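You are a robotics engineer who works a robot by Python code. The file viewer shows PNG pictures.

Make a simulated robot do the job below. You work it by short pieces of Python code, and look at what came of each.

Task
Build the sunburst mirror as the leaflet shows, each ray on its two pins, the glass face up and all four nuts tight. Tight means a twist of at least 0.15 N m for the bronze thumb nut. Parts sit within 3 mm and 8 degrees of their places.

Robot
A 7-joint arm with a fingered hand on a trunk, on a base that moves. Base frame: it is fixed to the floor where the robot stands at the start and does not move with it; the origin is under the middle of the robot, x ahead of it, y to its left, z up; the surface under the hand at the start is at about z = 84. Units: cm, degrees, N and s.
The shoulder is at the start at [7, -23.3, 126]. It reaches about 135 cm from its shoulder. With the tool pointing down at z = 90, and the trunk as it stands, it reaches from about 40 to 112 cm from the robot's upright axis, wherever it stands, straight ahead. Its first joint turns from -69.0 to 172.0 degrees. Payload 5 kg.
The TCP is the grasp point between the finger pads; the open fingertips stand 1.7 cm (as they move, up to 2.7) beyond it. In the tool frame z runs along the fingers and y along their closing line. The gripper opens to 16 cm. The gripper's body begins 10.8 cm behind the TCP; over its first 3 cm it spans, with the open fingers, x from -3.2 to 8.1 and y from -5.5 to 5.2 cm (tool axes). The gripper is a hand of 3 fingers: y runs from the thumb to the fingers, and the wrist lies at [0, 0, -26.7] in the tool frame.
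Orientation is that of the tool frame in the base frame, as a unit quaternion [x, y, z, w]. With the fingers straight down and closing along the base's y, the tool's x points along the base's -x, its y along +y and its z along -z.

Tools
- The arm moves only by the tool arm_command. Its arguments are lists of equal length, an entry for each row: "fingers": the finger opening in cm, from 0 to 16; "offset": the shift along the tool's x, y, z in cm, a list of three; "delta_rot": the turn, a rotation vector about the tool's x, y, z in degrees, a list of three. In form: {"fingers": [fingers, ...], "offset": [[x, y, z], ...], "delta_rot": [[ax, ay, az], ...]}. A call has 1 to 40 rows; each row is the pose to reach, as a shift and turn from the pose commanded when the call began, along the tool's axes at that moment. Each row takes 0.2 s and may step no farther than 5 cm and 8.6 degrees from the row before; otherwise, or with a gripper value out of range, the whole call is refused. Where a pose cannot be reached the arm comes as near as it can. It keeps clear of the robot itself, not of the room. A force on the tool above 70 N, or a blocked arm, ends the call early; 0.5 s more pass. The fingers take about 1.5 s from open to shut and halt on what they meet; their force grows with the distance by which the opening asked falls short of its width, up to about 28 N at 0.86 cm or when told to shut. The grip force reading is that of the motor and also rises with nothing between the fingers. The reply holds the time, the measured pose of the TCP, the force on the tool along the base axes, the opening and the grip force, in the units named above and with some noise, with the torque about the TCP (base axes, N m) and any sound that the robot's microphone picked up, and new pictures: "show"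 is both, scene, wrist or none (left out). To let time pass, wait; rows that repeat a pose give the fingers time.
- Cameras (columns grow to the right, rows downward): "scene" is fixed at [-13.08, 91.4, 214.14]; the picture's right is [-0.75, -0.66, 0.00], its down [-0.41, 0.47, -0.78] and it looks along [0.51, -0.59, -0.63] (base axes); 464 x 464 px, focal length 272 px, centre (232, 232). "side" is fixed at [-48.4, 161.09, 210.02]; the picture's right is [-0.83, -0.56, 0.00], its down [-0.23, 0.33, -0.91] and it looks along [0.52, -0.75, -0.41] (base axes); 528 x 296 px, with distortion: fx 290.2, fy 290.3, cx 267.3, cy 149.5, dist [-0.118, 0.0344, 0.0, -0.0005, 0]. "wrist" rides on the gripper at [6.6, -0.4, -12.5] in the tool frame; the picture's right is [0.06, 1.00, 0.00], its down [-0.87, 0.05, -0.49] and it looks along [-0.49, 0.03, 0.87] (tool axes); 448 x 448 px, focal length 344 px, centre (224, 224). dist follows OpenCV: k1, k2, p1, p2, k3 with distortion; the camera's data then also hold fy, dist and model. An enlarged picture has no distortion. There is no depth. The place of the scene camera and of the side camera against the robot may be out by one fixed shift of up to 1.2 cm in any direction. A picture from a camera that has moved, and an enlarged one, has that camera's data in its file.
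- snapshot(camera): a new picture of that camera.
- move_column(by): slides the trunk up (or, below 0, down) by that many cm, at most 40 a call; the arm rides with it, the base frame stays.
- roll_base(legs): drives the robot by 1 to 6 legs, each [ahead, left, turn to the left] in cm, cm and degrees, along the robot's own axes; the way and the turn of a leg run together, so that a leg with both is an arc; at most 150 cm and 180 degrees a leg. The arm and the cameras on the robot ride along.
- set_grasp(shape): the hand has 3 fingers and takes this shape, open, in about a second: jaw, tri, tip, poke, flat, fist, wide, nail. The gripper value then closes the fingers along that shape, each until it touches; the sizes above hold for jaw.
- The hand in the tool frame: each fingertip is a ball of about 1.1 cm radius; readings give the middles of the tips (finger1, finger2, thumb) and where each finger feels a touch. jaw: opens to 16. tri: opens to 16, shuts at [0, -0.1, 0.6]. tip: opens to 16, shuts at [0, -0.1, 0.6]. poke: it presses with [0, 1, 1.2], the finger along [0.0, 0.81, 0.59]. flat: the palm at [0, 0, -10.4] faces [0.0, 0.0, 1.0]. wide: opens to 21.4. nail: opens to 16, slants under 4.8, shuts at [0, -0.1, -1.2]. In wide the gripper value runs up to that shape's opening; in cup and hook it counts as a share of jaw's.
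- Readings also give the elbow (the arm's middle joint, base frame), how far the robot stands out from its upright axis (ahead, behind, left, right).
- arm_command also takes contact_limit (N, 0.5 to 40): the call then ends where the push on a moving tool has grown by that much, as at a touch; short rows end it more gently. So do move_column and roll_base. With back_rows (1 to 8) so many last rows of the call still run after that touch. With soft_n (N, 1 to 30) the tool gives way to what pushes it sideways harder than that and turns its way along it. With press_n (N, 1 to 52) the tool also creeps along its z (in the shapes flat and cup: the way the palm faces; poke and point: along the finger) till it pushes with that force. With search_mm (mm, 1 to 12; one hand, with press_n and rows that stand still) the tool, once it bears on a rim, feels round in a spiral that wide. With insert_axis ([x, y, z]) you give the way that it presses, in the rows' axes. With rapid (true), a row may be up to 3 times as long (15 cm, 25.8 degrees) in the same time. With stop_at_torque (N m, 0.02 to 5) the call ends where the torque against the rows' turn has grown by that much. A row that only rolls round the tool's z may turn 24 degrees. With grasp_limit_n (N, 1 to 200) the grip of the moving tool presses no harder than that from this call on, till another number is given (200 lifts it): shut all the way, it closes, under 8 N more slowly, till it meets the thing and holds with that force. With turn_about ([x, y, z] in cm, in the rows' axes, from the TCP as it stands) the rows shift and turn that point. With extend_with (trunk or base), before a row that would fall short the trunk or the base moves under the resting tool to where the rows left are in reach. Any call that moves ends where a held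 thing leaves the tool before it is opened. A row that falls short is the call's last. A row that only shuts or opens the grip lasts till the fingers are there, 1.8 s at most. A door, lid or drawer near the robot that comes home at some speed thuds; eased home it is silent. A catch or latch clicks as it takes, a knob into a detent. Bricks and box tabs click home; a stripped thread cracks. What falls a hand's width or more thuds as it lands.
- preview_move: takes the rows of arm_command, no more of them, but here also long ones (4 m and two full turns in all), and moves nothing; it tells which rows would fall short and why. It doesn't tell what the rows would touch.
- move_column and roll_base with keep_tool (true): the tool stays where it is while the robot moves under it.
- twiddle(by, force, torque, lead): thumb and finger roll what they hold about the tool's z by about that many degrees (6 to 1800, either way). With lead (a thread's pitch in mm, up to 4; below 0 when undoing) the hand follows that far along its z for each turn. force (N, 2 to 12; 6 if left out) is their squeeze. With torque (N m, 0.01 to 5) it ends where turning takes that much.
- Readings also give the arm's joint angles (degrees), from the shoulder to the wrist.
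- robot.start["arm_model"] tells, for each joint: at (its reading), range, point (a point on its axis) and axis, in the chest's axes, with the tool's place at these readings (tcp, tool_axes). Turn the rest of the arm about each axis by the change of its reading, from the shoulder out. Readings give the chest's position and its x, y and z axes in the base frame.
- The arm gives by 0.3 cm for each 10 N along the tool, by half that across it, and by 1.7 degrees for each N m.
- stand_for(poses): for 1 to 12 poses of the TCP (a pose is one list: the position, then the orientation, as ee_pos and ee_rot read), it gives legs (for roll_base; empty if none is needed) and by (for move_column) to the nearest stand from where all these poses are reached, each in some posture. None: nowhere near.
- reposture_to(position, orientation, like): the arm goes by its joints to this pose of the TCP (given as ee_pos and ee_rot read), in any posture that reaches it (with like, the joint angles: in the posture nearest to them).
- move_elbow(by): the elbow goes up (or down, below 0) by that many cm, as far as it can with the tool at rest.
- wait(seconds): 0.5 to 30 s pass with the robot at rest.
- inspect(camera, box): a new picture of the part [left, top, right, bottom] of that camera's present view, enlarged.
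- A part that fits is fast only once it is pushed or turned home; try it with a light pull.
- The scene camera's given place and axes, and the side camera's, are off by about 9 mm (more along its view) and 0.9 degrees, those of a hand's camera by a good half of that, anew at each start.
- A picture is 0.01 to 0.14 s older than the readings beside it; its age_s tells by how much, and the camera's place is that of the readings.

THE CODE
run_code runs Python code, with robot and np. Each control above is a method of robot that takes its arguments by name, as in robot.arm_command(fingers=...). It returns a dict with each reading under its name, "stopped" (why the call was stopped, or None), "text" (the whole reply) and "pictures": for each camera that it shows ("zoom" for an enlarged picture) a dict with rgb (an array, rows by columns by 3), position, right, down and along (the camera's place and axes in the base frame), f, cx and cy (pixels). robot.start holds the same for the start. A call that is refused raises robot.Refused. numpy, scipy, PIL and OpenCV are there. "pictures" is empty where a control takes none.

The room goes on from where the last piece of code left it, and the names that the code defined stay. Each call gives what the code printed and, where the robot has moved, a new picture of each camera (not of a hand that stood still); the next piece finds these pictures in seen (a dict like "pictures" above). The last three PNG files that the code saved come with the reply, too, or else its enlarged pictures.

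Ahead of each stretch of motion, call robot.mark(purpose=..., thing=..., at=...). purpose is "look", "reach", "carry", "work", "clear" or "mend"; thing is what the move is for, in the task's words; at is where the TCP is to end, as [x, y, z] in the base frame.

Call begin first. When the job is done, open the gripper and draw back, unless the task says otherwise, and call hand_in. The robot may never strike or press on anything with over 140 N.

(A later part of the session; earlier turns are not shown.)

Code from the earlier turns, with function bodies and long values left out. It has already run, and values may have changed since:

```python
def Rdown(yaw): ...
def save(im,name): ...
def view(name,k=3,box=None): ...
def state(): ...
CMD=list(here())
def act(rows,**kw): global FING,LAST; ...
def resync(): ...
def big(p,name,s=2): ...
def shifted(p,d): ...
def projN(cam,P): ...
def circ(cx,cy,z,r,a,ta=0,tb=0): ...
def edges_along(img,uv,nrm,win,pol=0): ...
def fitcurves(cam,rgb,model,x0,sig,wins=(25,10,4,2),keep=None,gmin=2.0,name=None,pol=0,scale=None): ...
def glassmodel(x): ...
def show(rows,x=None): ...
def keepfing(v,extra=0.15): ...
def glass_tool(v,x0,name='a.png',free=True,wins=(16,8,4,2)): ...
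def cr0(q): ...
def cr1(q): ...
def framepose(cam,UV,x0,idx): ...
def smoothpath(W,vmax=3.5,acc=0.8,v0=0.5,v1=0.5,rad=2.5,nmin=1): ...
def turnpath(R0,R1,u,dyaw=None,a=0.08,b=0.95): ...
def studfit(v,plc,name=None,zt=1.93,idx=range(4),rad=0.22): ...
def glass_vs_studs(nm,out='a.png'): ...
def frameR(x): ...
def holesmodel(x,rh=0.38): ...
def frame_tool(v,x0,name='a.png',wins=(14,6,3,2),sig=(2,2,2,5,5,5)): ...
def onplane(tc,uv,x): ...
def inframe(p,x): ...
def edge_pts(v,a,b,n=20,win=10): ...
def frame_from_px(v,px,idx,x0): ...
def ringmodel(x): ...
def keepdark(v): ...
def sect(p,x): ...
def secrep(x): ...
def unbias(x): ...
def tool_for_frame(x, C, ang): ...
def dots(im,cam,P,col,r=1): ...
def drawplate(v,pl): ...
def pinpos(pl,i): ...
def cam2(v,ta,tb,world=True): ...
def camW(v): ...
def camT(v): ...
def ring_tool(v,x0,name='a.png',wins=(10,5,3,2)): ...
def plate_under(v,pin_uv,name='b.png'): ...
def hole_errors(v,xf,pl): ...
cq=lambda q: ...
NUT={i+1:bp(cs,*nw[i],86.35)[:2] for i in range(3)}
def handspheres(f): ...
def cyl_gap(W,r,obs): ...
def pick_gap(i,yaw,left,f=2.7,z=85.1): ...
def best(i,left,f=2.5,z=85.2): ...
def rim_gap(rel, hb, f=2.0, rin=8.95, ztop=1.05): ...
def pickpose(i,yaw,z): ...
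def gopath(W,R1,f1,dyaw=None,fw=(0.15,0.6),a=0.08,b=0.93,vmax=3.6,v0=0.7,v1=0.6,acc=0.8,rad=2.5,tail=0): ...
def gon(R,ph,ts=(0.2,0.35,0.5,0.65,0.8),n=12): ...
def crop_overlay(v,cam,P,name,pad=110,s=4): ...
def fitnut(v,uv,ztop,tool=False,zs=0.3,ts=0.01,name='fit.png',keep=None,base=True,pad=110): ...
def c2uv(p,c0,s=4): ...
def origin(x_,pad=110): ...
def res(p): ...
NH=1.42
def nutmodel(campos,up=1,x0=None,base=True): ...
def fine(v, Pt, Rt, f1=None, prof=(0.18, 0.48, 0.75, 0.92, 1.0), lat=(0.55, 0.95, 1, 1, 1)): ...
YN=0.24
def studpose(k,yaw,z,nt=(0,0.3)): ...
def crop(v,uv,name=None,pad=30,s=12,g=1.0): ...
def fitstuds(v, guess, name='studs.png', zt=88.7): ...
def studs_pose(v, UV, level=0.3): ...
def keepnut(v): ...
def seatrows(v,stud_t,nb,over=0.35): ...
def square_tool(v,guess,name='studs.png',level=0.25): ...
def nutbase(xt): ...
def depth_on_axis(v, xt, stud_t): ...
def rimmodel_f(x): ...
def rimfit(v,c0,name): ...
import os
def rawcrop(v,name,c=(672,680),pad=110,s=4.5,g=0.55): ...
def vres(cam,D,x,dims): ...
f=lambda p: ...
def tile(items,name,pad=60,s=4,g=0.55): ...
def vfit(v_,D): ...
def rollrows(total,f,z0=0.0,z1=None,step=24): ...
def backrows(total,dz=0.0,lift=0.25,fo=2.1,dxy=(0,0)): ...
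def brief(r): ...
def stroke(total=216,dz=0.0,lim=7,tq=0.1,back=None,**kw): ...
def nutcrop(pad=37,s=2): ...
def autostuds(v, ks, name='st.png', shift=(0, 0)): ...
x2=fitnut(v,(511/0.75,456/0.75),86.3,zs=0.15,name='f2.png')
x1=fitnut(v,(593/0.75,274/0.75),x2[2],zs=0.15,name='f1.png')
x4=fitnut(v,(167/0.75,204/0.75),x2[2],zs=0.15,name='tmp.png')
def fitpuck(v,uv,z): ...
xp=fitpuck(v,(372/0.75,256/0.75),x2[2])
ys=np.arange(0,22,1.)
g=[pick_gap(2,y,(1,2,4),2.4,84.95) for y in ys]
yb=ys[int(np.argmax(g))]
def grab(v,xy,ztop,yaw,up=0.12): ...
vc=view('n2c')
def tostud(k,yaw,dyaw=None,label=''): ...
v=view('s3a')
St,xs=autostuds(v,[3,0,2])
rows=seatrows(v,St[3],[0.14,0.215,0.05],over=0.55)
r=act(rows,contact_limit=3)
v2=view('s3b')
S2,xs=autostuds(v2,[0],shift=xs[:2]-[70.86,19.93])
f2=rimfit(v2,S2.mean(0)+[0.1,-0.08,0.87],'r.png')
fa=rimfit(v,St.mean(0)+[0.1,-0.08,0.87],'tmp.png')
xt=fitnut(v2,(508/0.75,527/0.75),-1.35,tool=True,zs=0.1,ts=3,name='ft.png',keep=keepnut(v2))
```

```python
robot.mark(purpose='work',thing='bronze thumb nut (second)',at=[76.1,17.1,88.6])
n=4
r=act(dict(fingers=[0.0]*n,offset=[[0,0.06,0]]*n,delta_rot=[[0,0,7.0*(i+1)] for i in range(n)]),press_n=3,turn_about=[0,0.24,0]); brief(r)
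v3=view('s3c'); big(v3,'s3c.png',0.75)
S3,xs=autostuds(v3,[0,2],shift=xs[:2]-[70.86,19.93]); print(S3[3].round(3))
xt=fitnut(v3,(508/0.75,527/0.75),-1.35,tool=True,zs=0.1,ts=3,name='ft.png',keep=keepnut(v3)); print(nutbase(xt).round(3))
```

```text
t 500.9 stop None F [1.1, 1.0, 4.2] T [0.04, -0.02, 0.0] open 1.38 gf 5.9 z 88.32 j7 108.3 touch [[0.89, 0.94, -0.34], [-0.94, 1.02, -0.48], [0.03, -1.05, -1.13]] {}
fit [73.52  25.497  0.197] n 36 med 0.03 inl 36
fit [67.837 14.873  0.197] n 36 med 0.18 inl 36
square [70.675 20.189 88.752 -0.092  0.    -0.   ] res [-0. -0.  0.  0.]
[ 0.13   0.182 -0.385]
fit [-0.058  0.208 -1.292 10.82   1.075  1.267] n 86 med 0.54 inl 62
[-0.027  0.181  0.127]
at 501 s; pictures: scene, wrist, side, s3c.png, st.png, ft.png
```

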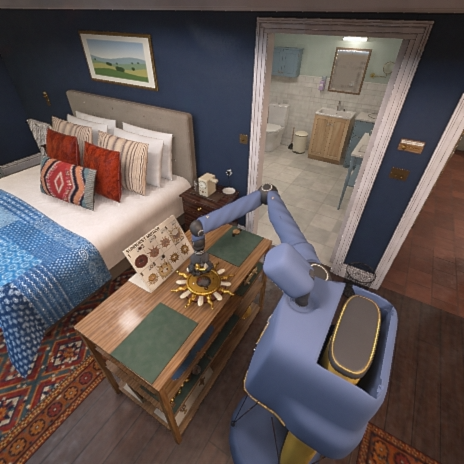

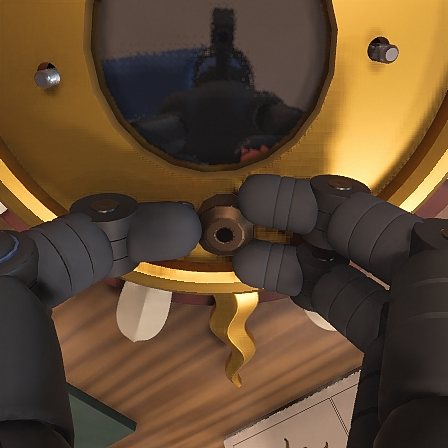

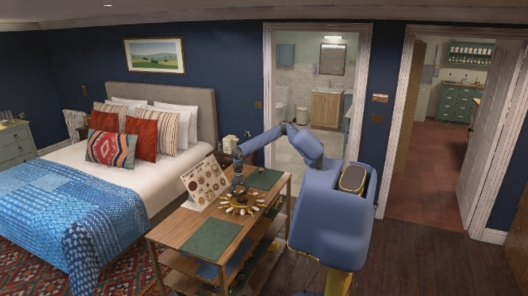

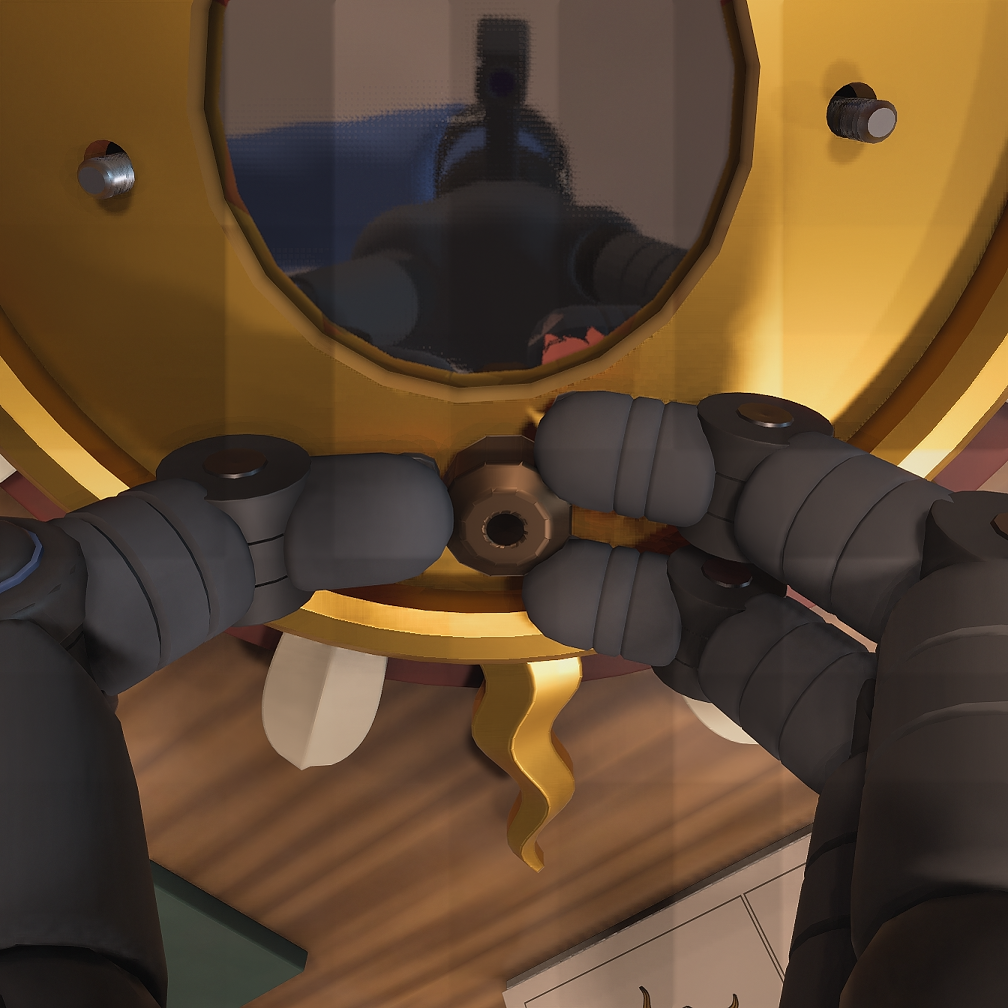

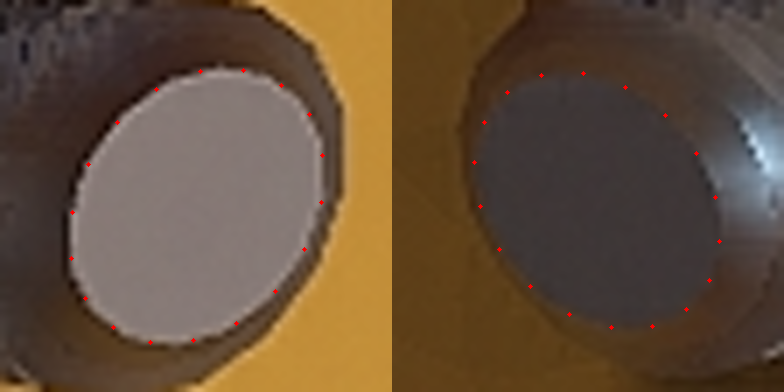

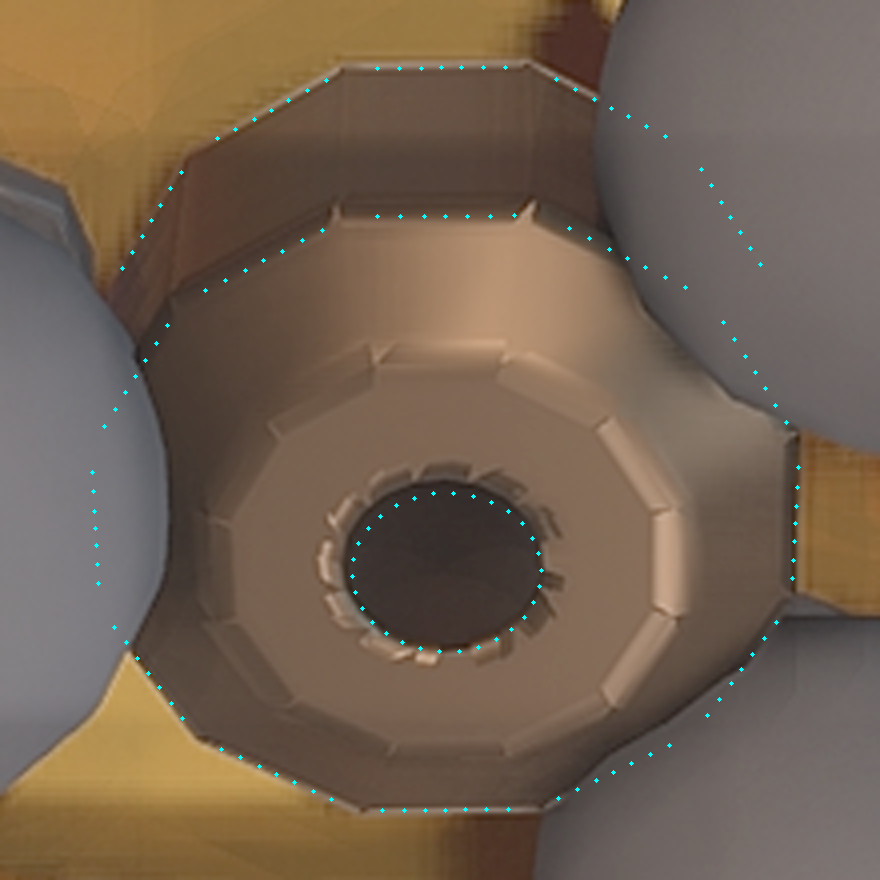

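```python
def backrows(total,dz=0.0,lift=0.2,fo=2.1,dxy=(0,0)):
    n=int(np.ceil((total-16)/24-1e-9)); a=[0,8]+list(8+np.linspace(0,total-16,n+1)[1:])+[total,total]
    off=[[0,0,0]]+[[dxy[0],dxy[1],min(dz,0)-lift]]*(n+1)+[[dxy[0],dxy[1],dz]]*2
    return dict(fingers=[fo]*(len(a)-1)+[0.0],offset=off,delta_rot=[[0,0,-float(b)] for b in a])
ims=[]
r=stroke(300,dz=-0.52,back=258,dxy=(0,0.18),lift=0.1,lim=6); ims.append(nutcrop())
v4=view('s3d'); big(v4,'s3d.png',0.75); save(np.hstack(ims),'seq.png')
S4,xs=autostuds(v4,[0,2],shift=xs[:2]-[70.86,19.93]); print(S4[3].round(3))
```

```text
t 506.5 stop None F [-0.1, 1.0, 0.7] T [0.02, 0.02, -0.01] open 1.25 gf 4.4 z 88.87 j7 -146.2 touch [[0.92, 0.97, -0.33], [-0.9, 0.75, -0.23], [0.14, -1.09, -0.78]] {}
t 509.9 stop None F [-2.0, 0.3, 1.6] T [-0.01, 0.05, 0.03] open 1.25 gf 5.9 z 88.88 j7 149.9 touch [[0.89, 0.8, -0.18], [-0.9, 0.77, -0.21], [0.21, -1.19, -0.62]] {}
numpy/_core/fromnumeric.py:3860: RuntimeWarning: Mean of empty slice.
  return _methods._mean(a, axis=axis, dtype=dtype,
numpy/_core/_methods.py:144: RuntimeWarning: invalid value encountered in scalar divide
  ret = ret.dtype.type(ret / rcount)
fit [73.282 25.737  0.2  ] n 0 med nan inl 0
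fit [68.    14.946  0.196] n 36 med 0.13 inl 36
square [70.645 20.346 88.717  1.964  0.012 -0.006] res [ 0.  0. -0. -0.]
[0.537 0.047 0.009]
at 510 s; pictures: scene, wrist, side, s3d.png, seq.png, st.png
```

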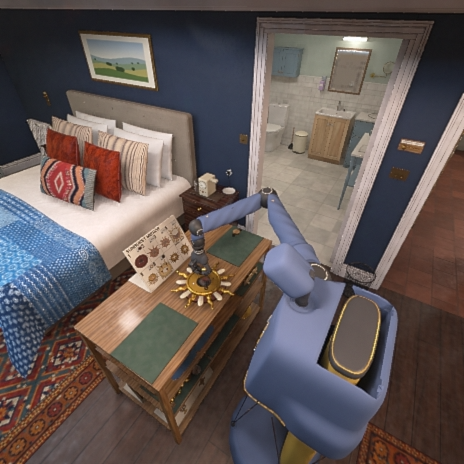

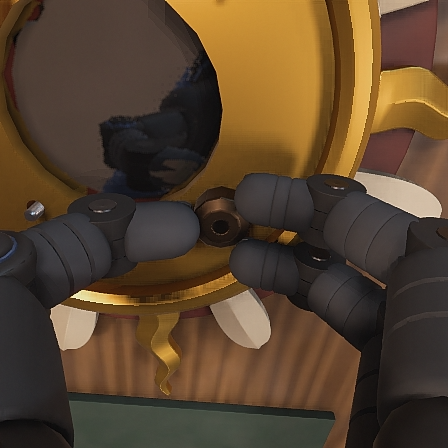

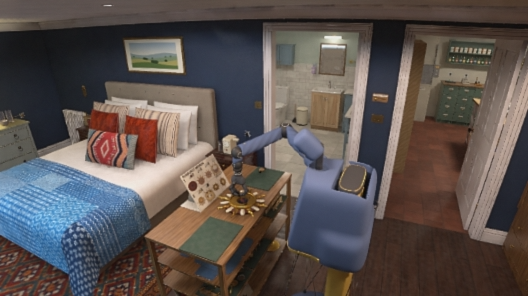

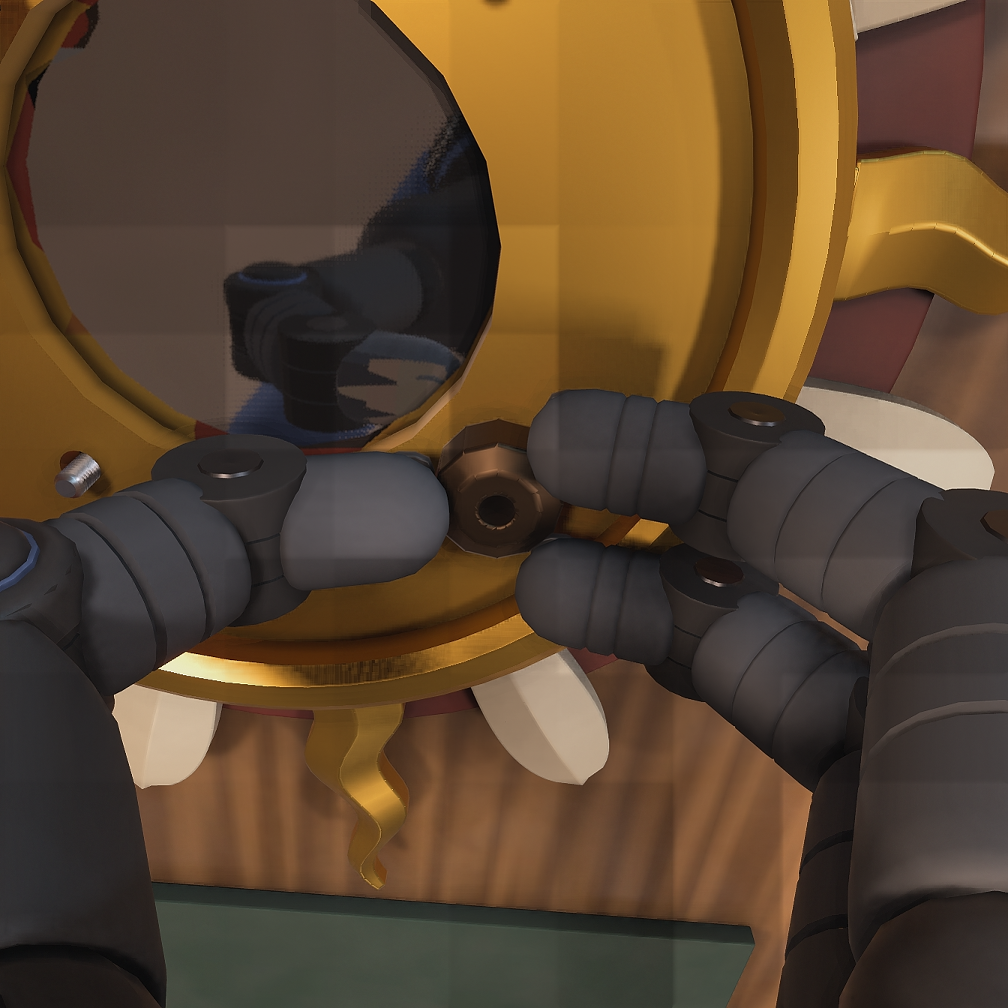

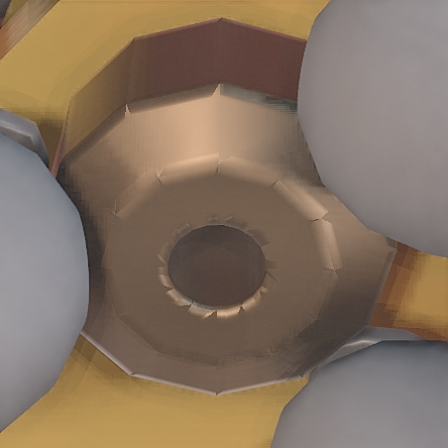

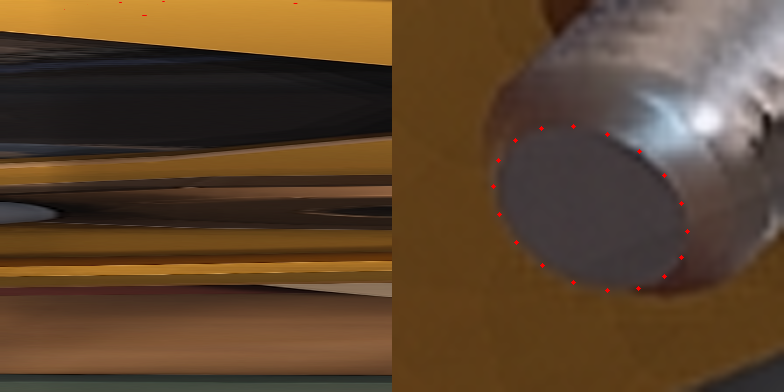

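```python
ims=[]
for dz in (0.15,0.05,0.04):
    r=stroke(300,dz=dz,lift=0.1,lim=6); ims.append(nutcrop())
    if r['stopped']: break
save(np.hstack(ims),'seq.png')
v5=view('s3e'); rawcrop(v5,'c.png',c=(662,665))
```

```text
t 515.5 stop None F [-2.2, 0.1, 2.5] T [0.02, 0.0, -0.04] open 1.28 gf 4.7 z 88.66 j7 -146.8 touch [[0.88, 0.86, -0.37], [-0.85, 0.99, -0.78], [0.0, -1.18, -0.75]] {}
t 518.8 stop None F [-0.8, -1.5, 2.8] T [0.03, 0.0, 0.01] open 1.14 gf 6.2 z 88.66 j7 149.8 touch [[0.87, 0.93, -0.26], [-0.89, 0.83, -0.19], [-0.11, -1.01, -0.72]] {}
t 524.4 stop None F [0.0, 0.7, 1.6] T [0.01, 0.02, 0.0] open 1.27 gf 6.3 z 88.66 j7 -146.9 touch [[0.9, 0.95, -0.26], [-0.89, 0.79, -0.33], [0.33, -1.05, -0.39]] {}
t 527.6 stop None F [0.6, -2.5, 1.9] T [-0.01, 0.01, 0.02] open 1.1 gf 6.2 z 88.66 j7 149.3 touch [[0.87, 0.77, -0.2], [-0.94, 0.73, -0.18], [0.32, -1.07, -0.21]] {}
t 533.2 stop None F [-0.7, 1.6, 3.5] T [0.03, 0.02, 0.01] open 1.03 gf 6.1 z 88.67 j7 -146.8 touch [[0.83, 0.9, -0.13], [-0.91, 0.69, -0.15], [-0.29, -0.96, -0.28]] {}
t 536.6 stop None F [-1.4, 0.2, 2.5] T [0.02, 0.03, 0.01] open 1.01 gf 6.5 z 88.61 j7 149.6 touch [[0.89, 0.81, -0.14], [-0.9, 0.85, -0.2], [0.22, -1.09, -0.19]] {}
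at 537 s; pictures: scene, wrist, side, seq.png, c.png
```

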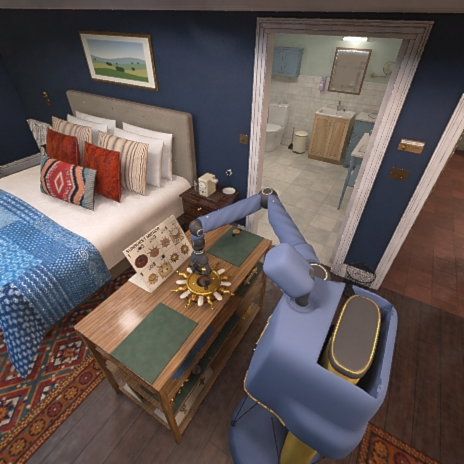

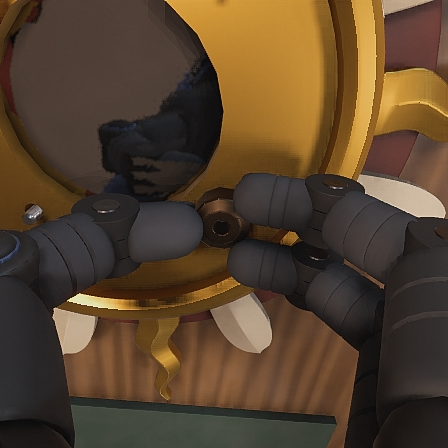

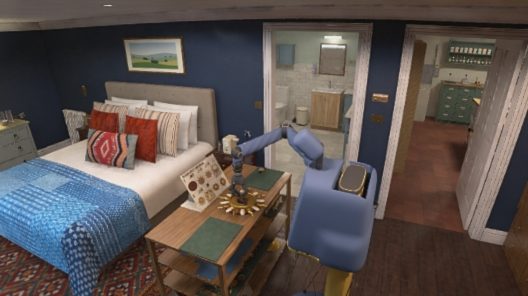

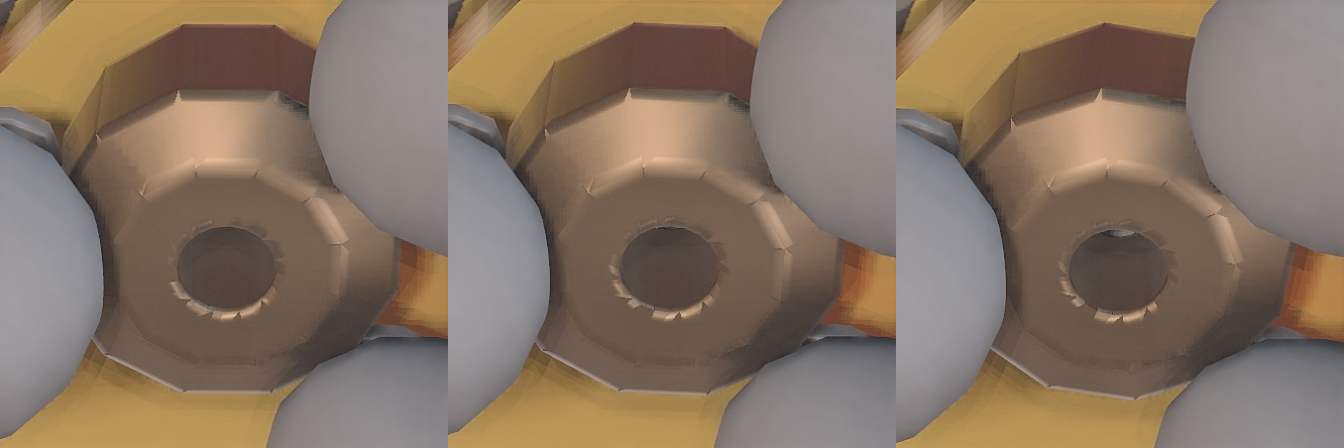

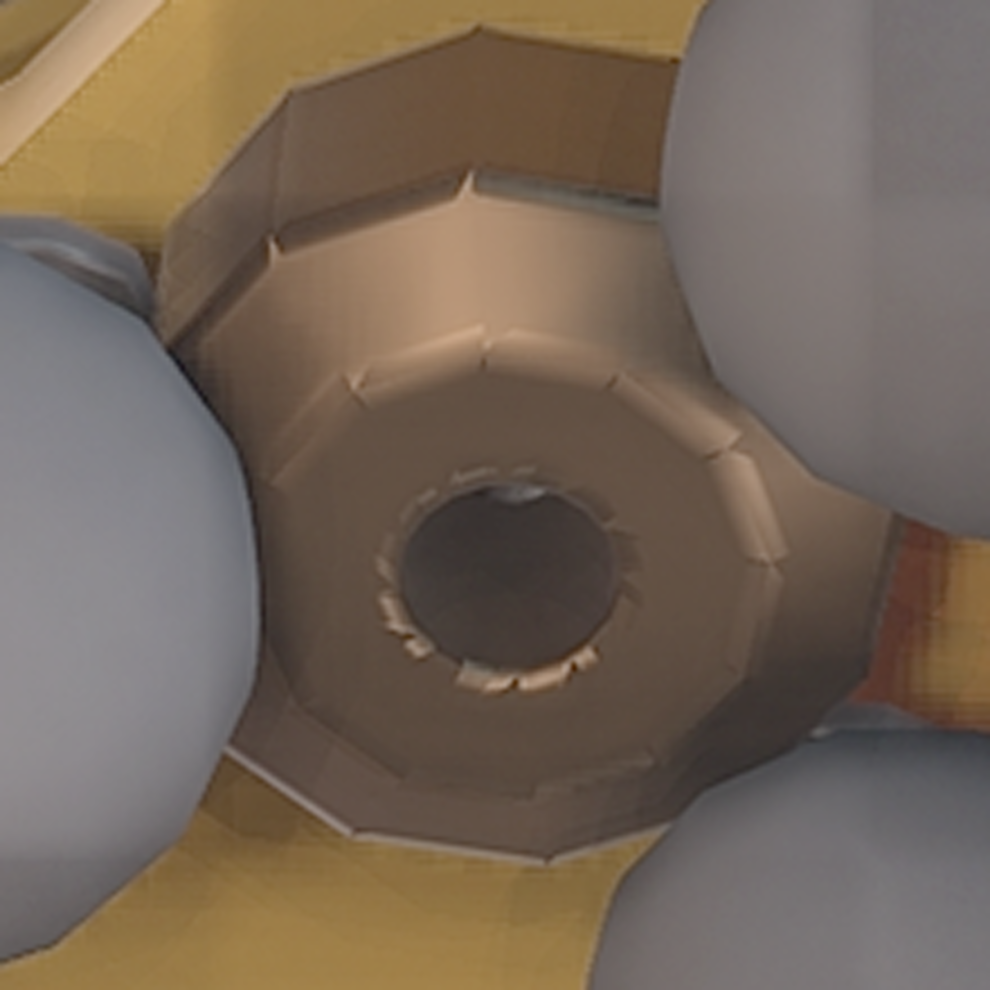

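```python
def lastrows(fast,slow,step=12):
    n=int(np.ceil(fast/24)); a=list(np.linspace(0,fast,n+1)[1:])+list(fast+np.arange(step,slow+1e-6,step))
    return dict(fingers=[0.0]*len(a),offset=[[0,0,0]]*len(a),delta_rot=[[0,0,float(b)] for b in a])
r=act(backrows(268,0.03,lift=0.1),grasp_limit_n=7); brief(r)
r=act(lastrows(160,84),stop_at_torque=0.08); brief(r)
save(nutcrop(),'seq.png')
```

```text
t 541.8 stop None F [-2.7, 0.9, 2.0] T [0.01, 0.0, 0.02] open 1.18 gf 6.0 z 88.64 j7 -115.6 touch [[0.9, 0.99, -0.13], [-0.95, 0.51, -0.3], [0.48, -1.06, -0.3]] {}
t 545.2 stop None F [2.6, -6.9, 0.1] T [0.01, 0.01, 0.04] open 0.87 gf 6.5 z 88.53 j7 126.8 touch [[0.84, 0.84, -0.22], [-1.04, 0.62, -0.25], [0.51, -1.08, -0.07]] {}
at 545 s; pictures: scene, wrist, side, seq.png
```

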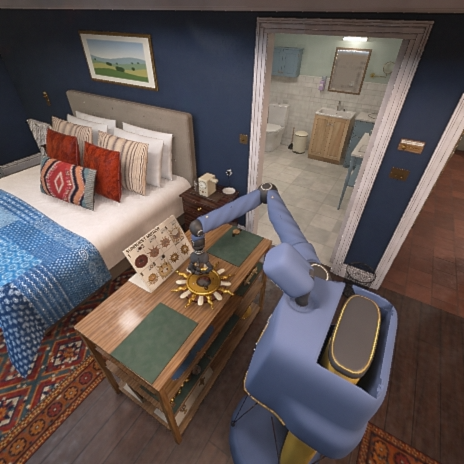

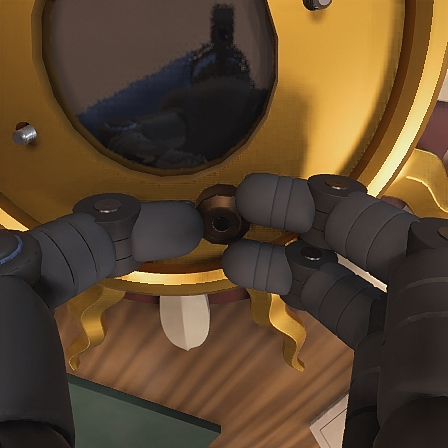

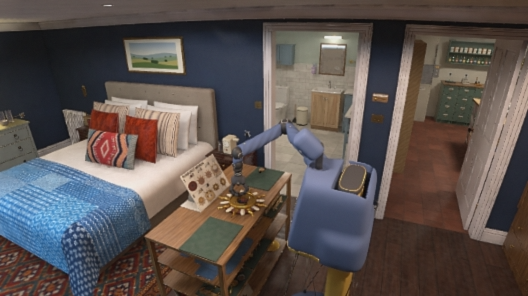

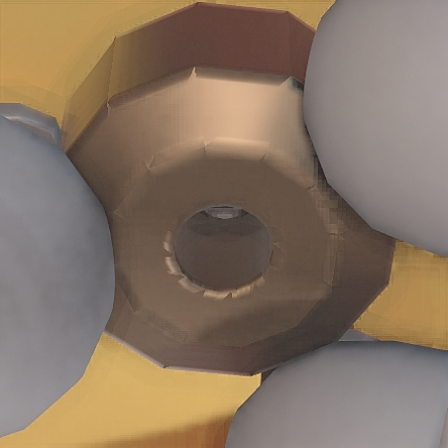

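```python
r=act(backrows(50,0.14,lift=0.0),grasp_limit_n=18); brief(r); print(r['fingertips'])
ims=[nutcrop()]
r=act(rollrows(38,0.0,step=2),stop_at_torque=0.2); brief(r)
ims.append(nutcrop()); save(np.hstack(ims),'seq.png')
```

```text
t 549.5 stop None F [-0.4, 0.2, 0.3] T [0.03, -0.02, -0.03] open 1.07 gf 13.0 z 88.26 j7 77.1 touch [[0.91, 0.38, -0.12], [-0.84, 0.89, -0.32], [-0.02, -1.17, -0.81]] {}
[[1.53, 1.15, -1.15], [-1.44, 1.61, -1.21], [0.03, -2.1, -1.35]]
t 556.8 stop stopped in row 19: the torque grew by the amount asked; the commanded pose is now the measured one F [-0.9, 0.8, 0.0] T [0.01, 0.02, 0.1] open 0.78 gf 17.6 z 88.43 j7 113.8 touch [[0.92, 0.51, -0.42], [-0.94, 1.0, -0.11], [0.11, -1.07, -0.57]] {}
at 557 s; pictures: scene, wrist, side, seq.png
```

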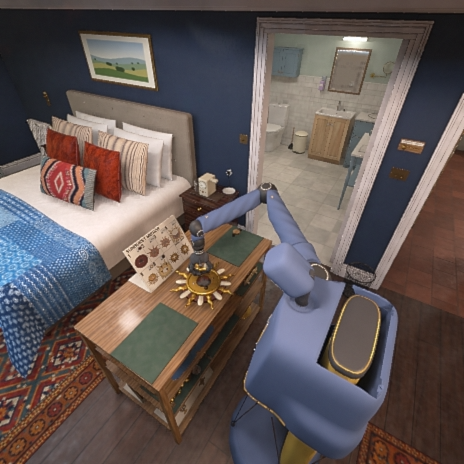

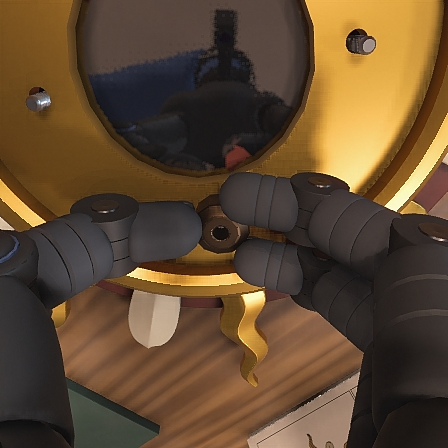

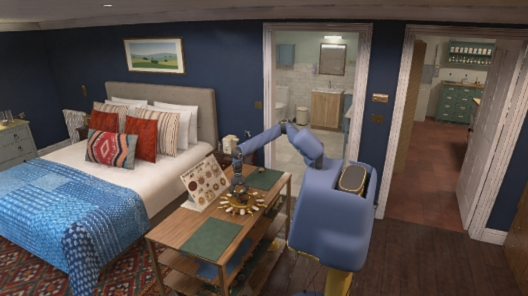

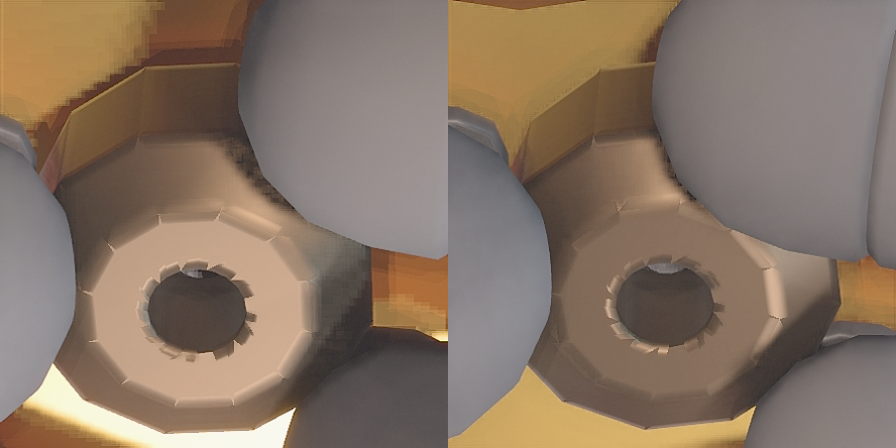

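```python
r=act(rollrows(7,0.0,step=1),stop_at_torque=0.17); brief(r); print(r['fingertips'])
ims.append(nutcrop()); save(np.hstack(ims),'seq.png')
```

```text
t 559.3 stop None F [0.4, 2.3, 2.0] T [-0.02, 0.11, 0.19] open 0.78 gf 17.7 z 88.46 j7 120.6 touch [[0.85, 0.42, -0.43], [-0.9, 1.12, -0.17], [0.03, -1.14, -0.35]] {}
[[1.5, 0.77, -1.14], [-1.46, 1.75, -1.1], [-0.04, -1.83, -1.29]]
at 559 s; pictures: scene, wrist, side, seq.png
```

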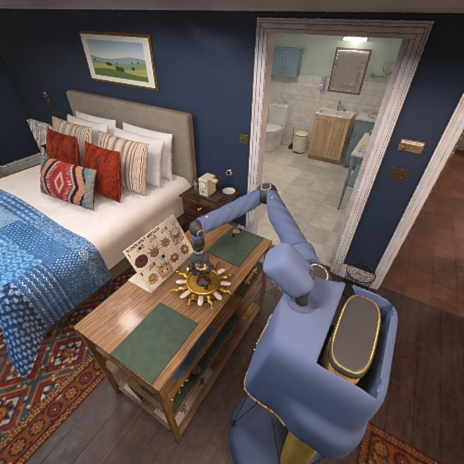

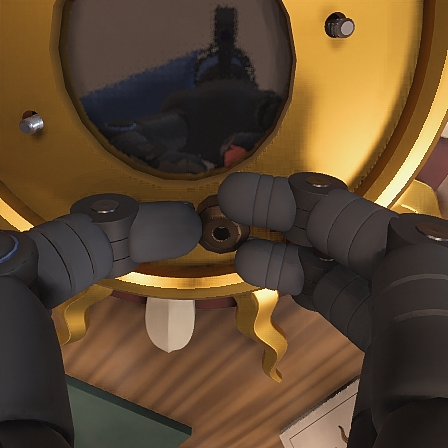

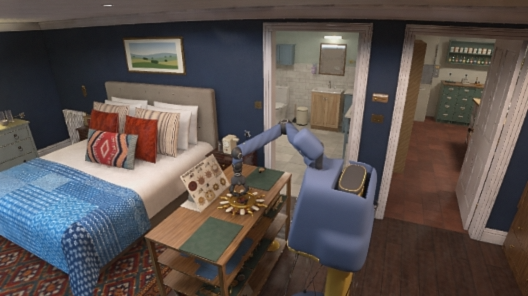

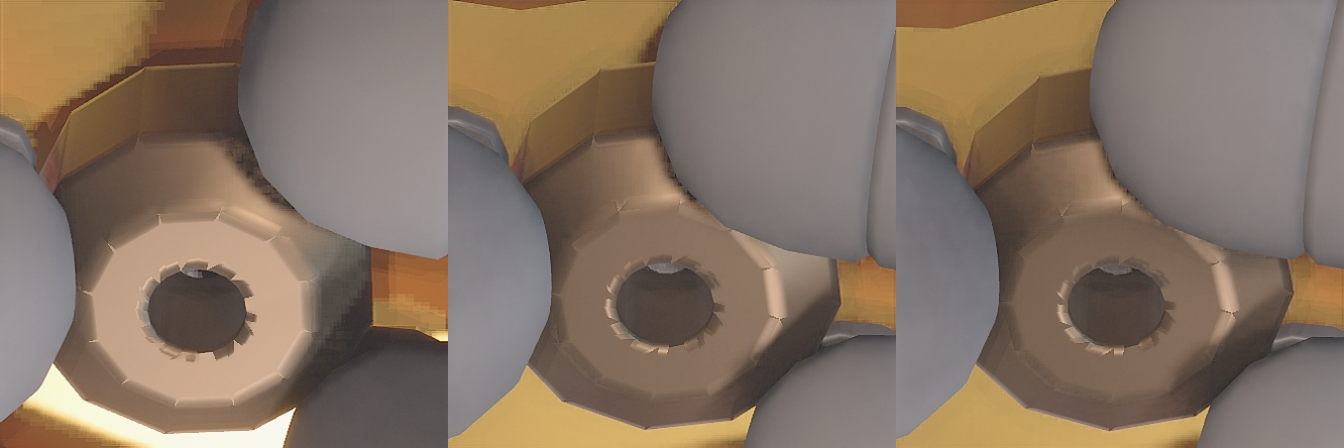

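```python
r=act(backrows(36,0.0,lift=0.0,dxy=(-0.2,0.0)),grasp_limit_n=7); brief(r); print(r['fingertips'])
ims=[nutcrop()]; save(np.hstack(ims),'seq.png')
```

```text
t 562.4 stop None F [-1.1, 3.1, 2.2] T [-0.03, 0.0, -0.02] open 1.08 gf 3.2 z 88.39 j7 85.0 touch [[0.83, 0.57, -0.3], None, [0.0, -1.39, -0.63]] {}
[[1.47, 1.23, -1.16], [-1.52, 1.67, -1.07], [-0.04, -2.19, -1.27]]
at 562 s; pictures: scene, wrist, side, seq.png
```

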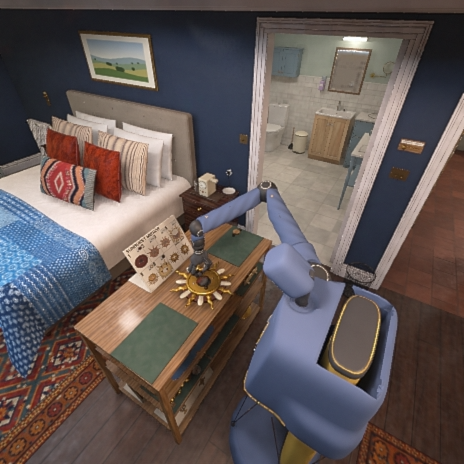

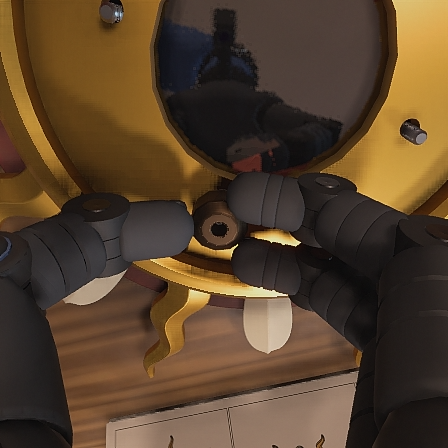

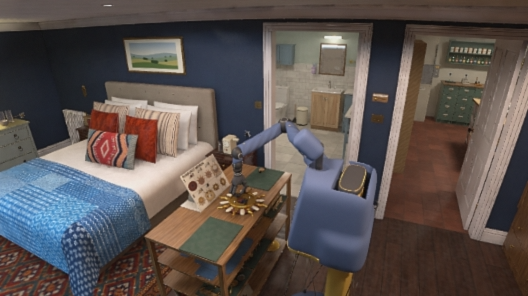

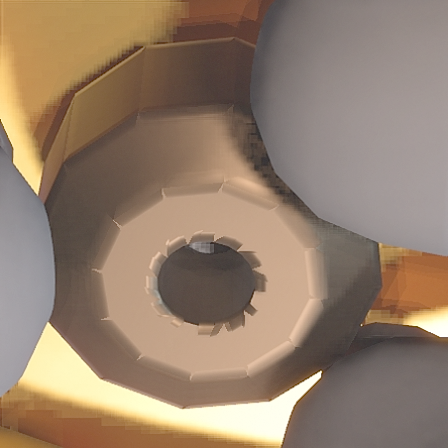

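```python
r=act(dict(fingers=[0.0]*2,offset=[[0,0,0.0]]*2,delta_rot=[[0,0,0]]*2),grasp_limit_n=22); brief(r); print(r['fingertips'])
ims.append(nutcrop())
if r['grasp_force']<15:
    r=act(dict(fingers=[0.0]*3,offset=[[0,0,0.0]]*3,delta_rot=[[0,0,0]]*3)); brief(r); print(r['fingertips'])
r=act(rollrows(10,0.0,step=1),stop_at_torque=0.25); brief(r); print(r['fingertips'])
ims.append(nutcrop()); save(np.hstack(ims),'seq.png')
```

```text
t 563.1 stop None F [-2.4, 1.8, 1.9] T [0.02, -0.05, 0.03] open 1.0 gf 9.9 z 88.53 j7 84.9 touch [[0.94, 0.61, -0.11], [-1.0, 0.87, -0.14], [-0.02, -1.22, -0.65]] {}
[[1.47, 1.23, -1.16], [-1.52, 1.67, -1.07], [-0.06, -2.08, -1.33]]
t 563.8 stop None F [-2.4, 1.5, 2.4] T [0.03, -0.03, 0.02] open 0.96 gf 10.2 z 88.55 j7 84.9 touch [[0.93, 0.6, -0.22], [-0.92, 0.86, -0.23], [-0.01, -1.22, -0.71]] {}
[[1.47, 1.23, -1.16], [-1.52, 1.67, -1.07], [-0.06, -2.08, -1.33]]
t 567.2 stop None F [-3.0, 1.4, 2.0] T [-0.08, 0.0, 0.21] open 0.84 gf 22.8 z 88.61 j7 94.7 touch [[0.82, 0.5, -0.27], [-0.85, 1.06, -0.03], [-0.25, -1.25, -0.33]] {}
[[1.48, 1.0, -1.09], [-1.56, 1.75, -1.09], [-0.06, -2.08, -1.33]]
at 567 s; pictures: scene, wrist, side, seq.png
```

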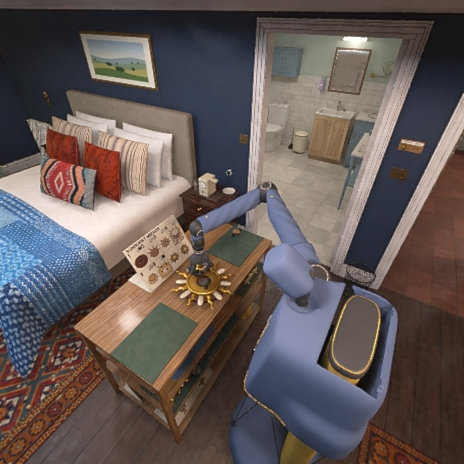

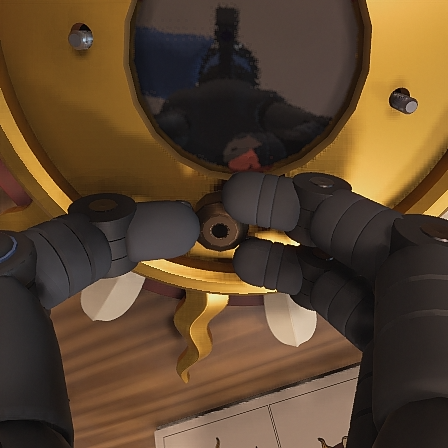

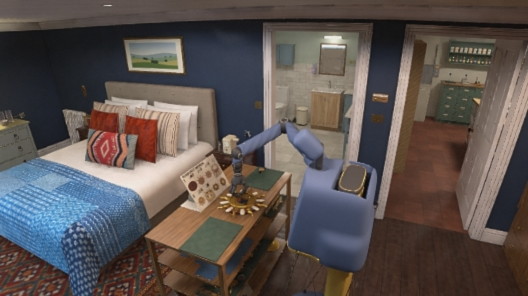

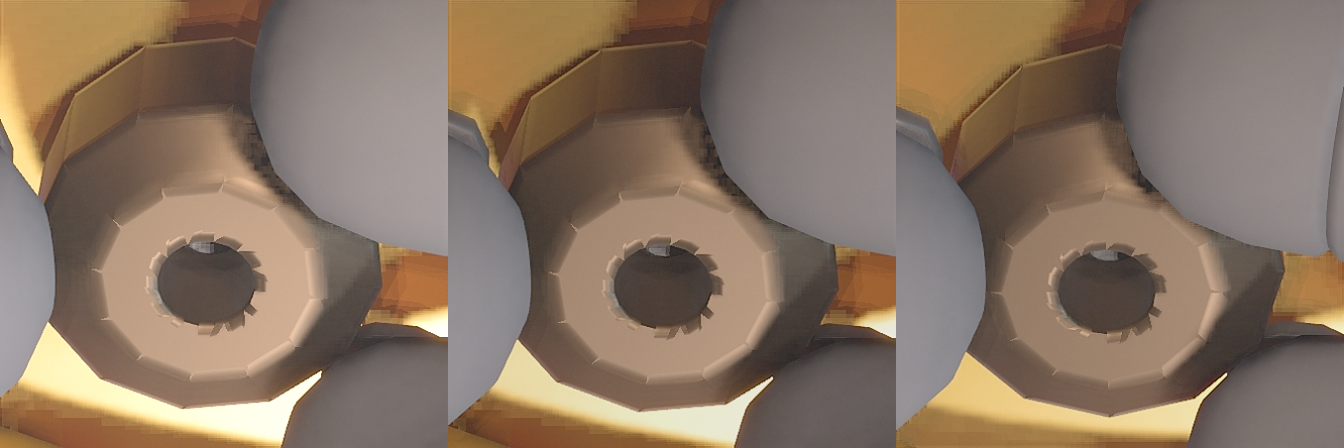

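```python
r=act(rollrows(4,0.0,step=1),stop_at_torque=0.08); brief(r); print(r['fingertips'])
ims.append(nutcrop()); save(np.hstack(ims[-2:]),'seq.png')
for i,left,ys in [(4,(1,4),list(range(-120,-95,5))+list(range(95,120,5))),(1,(1,4),list(range(-70,-45,5))+list(range(70,95,5)))]:
    print(i,[(y,round(float(pick_gap(i,y,left,2.4,84.9)),2)) for y in ys])
state()
```

```text
t 568.2 stop None F [-4.6, 3.2, 1.3] T [-0.01, -0.03, 0.25] open 0.82 gf 22.5 z 88.61 j7 98.6 touch [[0.79, 0.47, -0.38], [-0.94, 0.96, -0.06], [-0.22, -1.24, -0.32]] {}
[[1.48, 1.0, -1.09], [-1.56, 1.75, -1.09], [-0.06, -2.08, -1.33]]
4 [(-120, -0.03), (-115, 0.2), (-110, 0.3), (-105, 0.09), (-100, -0.12), (95, -0.04), (100, 0.18), (105, 0.33), (110, 0.11), (115, -0.11)]
1 [(-70, 0.27), (-65, 0.49), (-60, 0.63), (-55, 0.41), (-50, 0.18), (70, 0.04), (75, 0.27), (80, 0.5), (85, 0.61), (90, 0.4)]
t 568.2 stop None P [76.2  17.09 88.52] yaw -25.88 tilt [ 0.26 -0.34] F [-4.6, 3.2, 1.3] T [-0.01, -0.03, 0.25] open 0.82 gf 22.5 q [109.2, 45.4, -118.7, 110.3, -71.9, 6.8, 98.6]
   tips [[1.48, 1.0, -1.09], [-1.56, 1.75, -1.09], [-0.06, -2.08, -1.33]] {'touch': [[0.79, 0.47, -0.38], [-0.94, 0.96, -0.06], [-0.22, -1.24, -0.32]]}
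at 568 s; pictures: scene, wrist, side, seq.png
```

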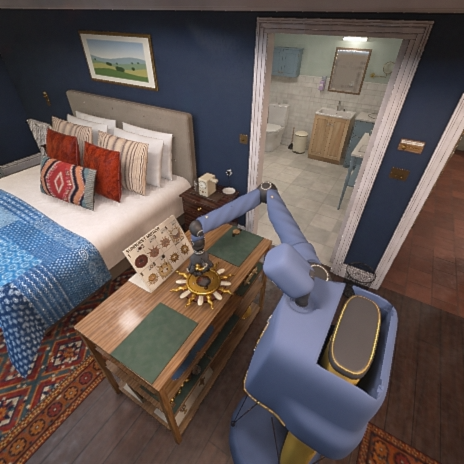

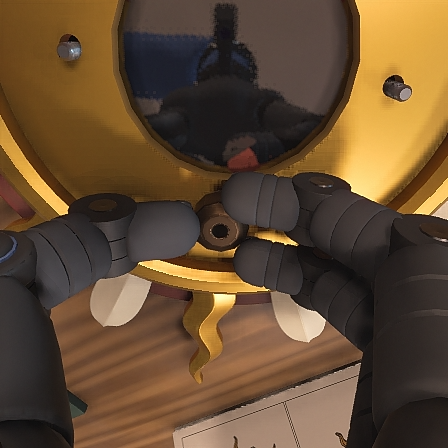

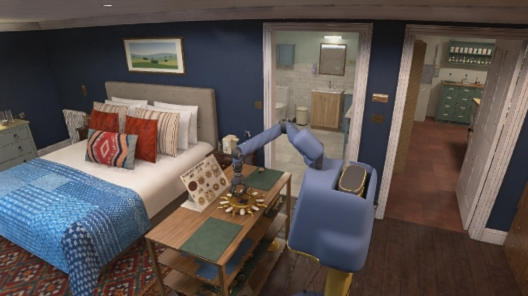

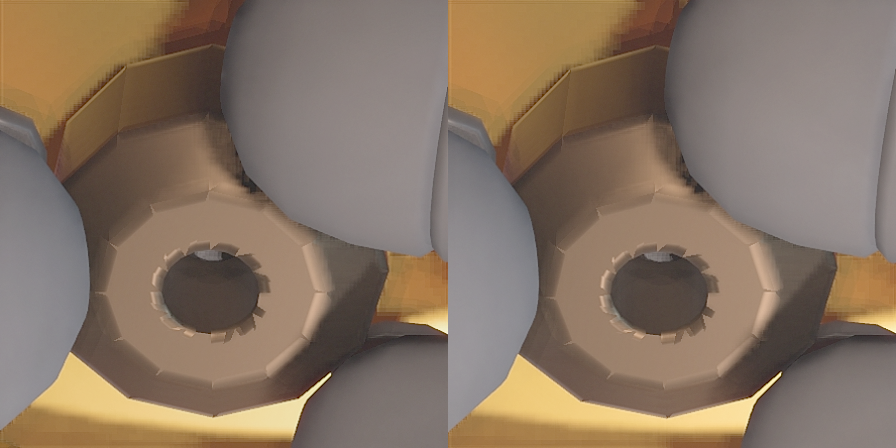

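```python
def leave_to_nut(i,yaw,lab_prev,lab,dyaw=None):
    resync(); P0=CMD[0].copy()
    robot.mark(purpose='clear',thing='bronze thumb nut '+lab_prev,at=[float(P0[0]),float(P0[1]),92.0])
    r=act(dict(fingers=[2.1],offset=[[0,0,0]],delta_rot=[[0,0,0]])); brief(r)
    resync(); P0=CMD[0].copy(); Pg,R1=pickpose(i,yaw,88.6)
    rows=gopath([P0+[0,0,5.5],np.r_[Pg[:2],93.5],Pg],R1,2.55,fw=(0.04,0.3),a=0.08,rad=2.3,dyaw=dyaw)
    pv=robot.preview_move(**rows); print(len(rows['fingers']),pv['text'])
    robot.mark(purpose='reach',thing='bronze thumb nut '+lab,at=[float(Pg[0]),float(Pg[1]),84.9])
    if 'every row is in reach' in pv['text']:
        r=act(rows); state()
leave_to_nut(1,84,'(second)','(third)')
v=view('n1a'); big(v,'n1a.png',0.75)
cam=camW(v); uv=projN(cam,np.array([[*NUT[1],86.4]]))[0]; print(uv*0.75)
```

```text
t 570.7 stop None F [-0.4, -0.4, 0.0] T [-0.01, 0.02, 0.02] open 2.2 gf 0.1 z 88.62 j7 98.2 touch None {}
20 every row is in reach
fingertips at the last pose, as now bent (base frame): [[85.1, -28.8, 89.4], [85.6, -25.8, 89.5], [89.8, -27.9, 89.6]]
t 575.1 stop None P [ 87.65 -27.62  88.26] yaw 82.98 tilt [-0.35  0.35] F [0.5, 0.5, -0.3] T [0.0, -0.02, 0.04] open 2.42 gf 0.1 q [116.4, 62.4, -134.9, 75.0, -72.5, 16.9, -62.5]
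   tips [[1.54, 2.21, -1.15], [-1.56, 2.27, -1.18], [0.03, -2.34, -1.45]] {}
[477.905 470.946]
at 575 s; pictures: scene, wrist, side, n1a.png
```

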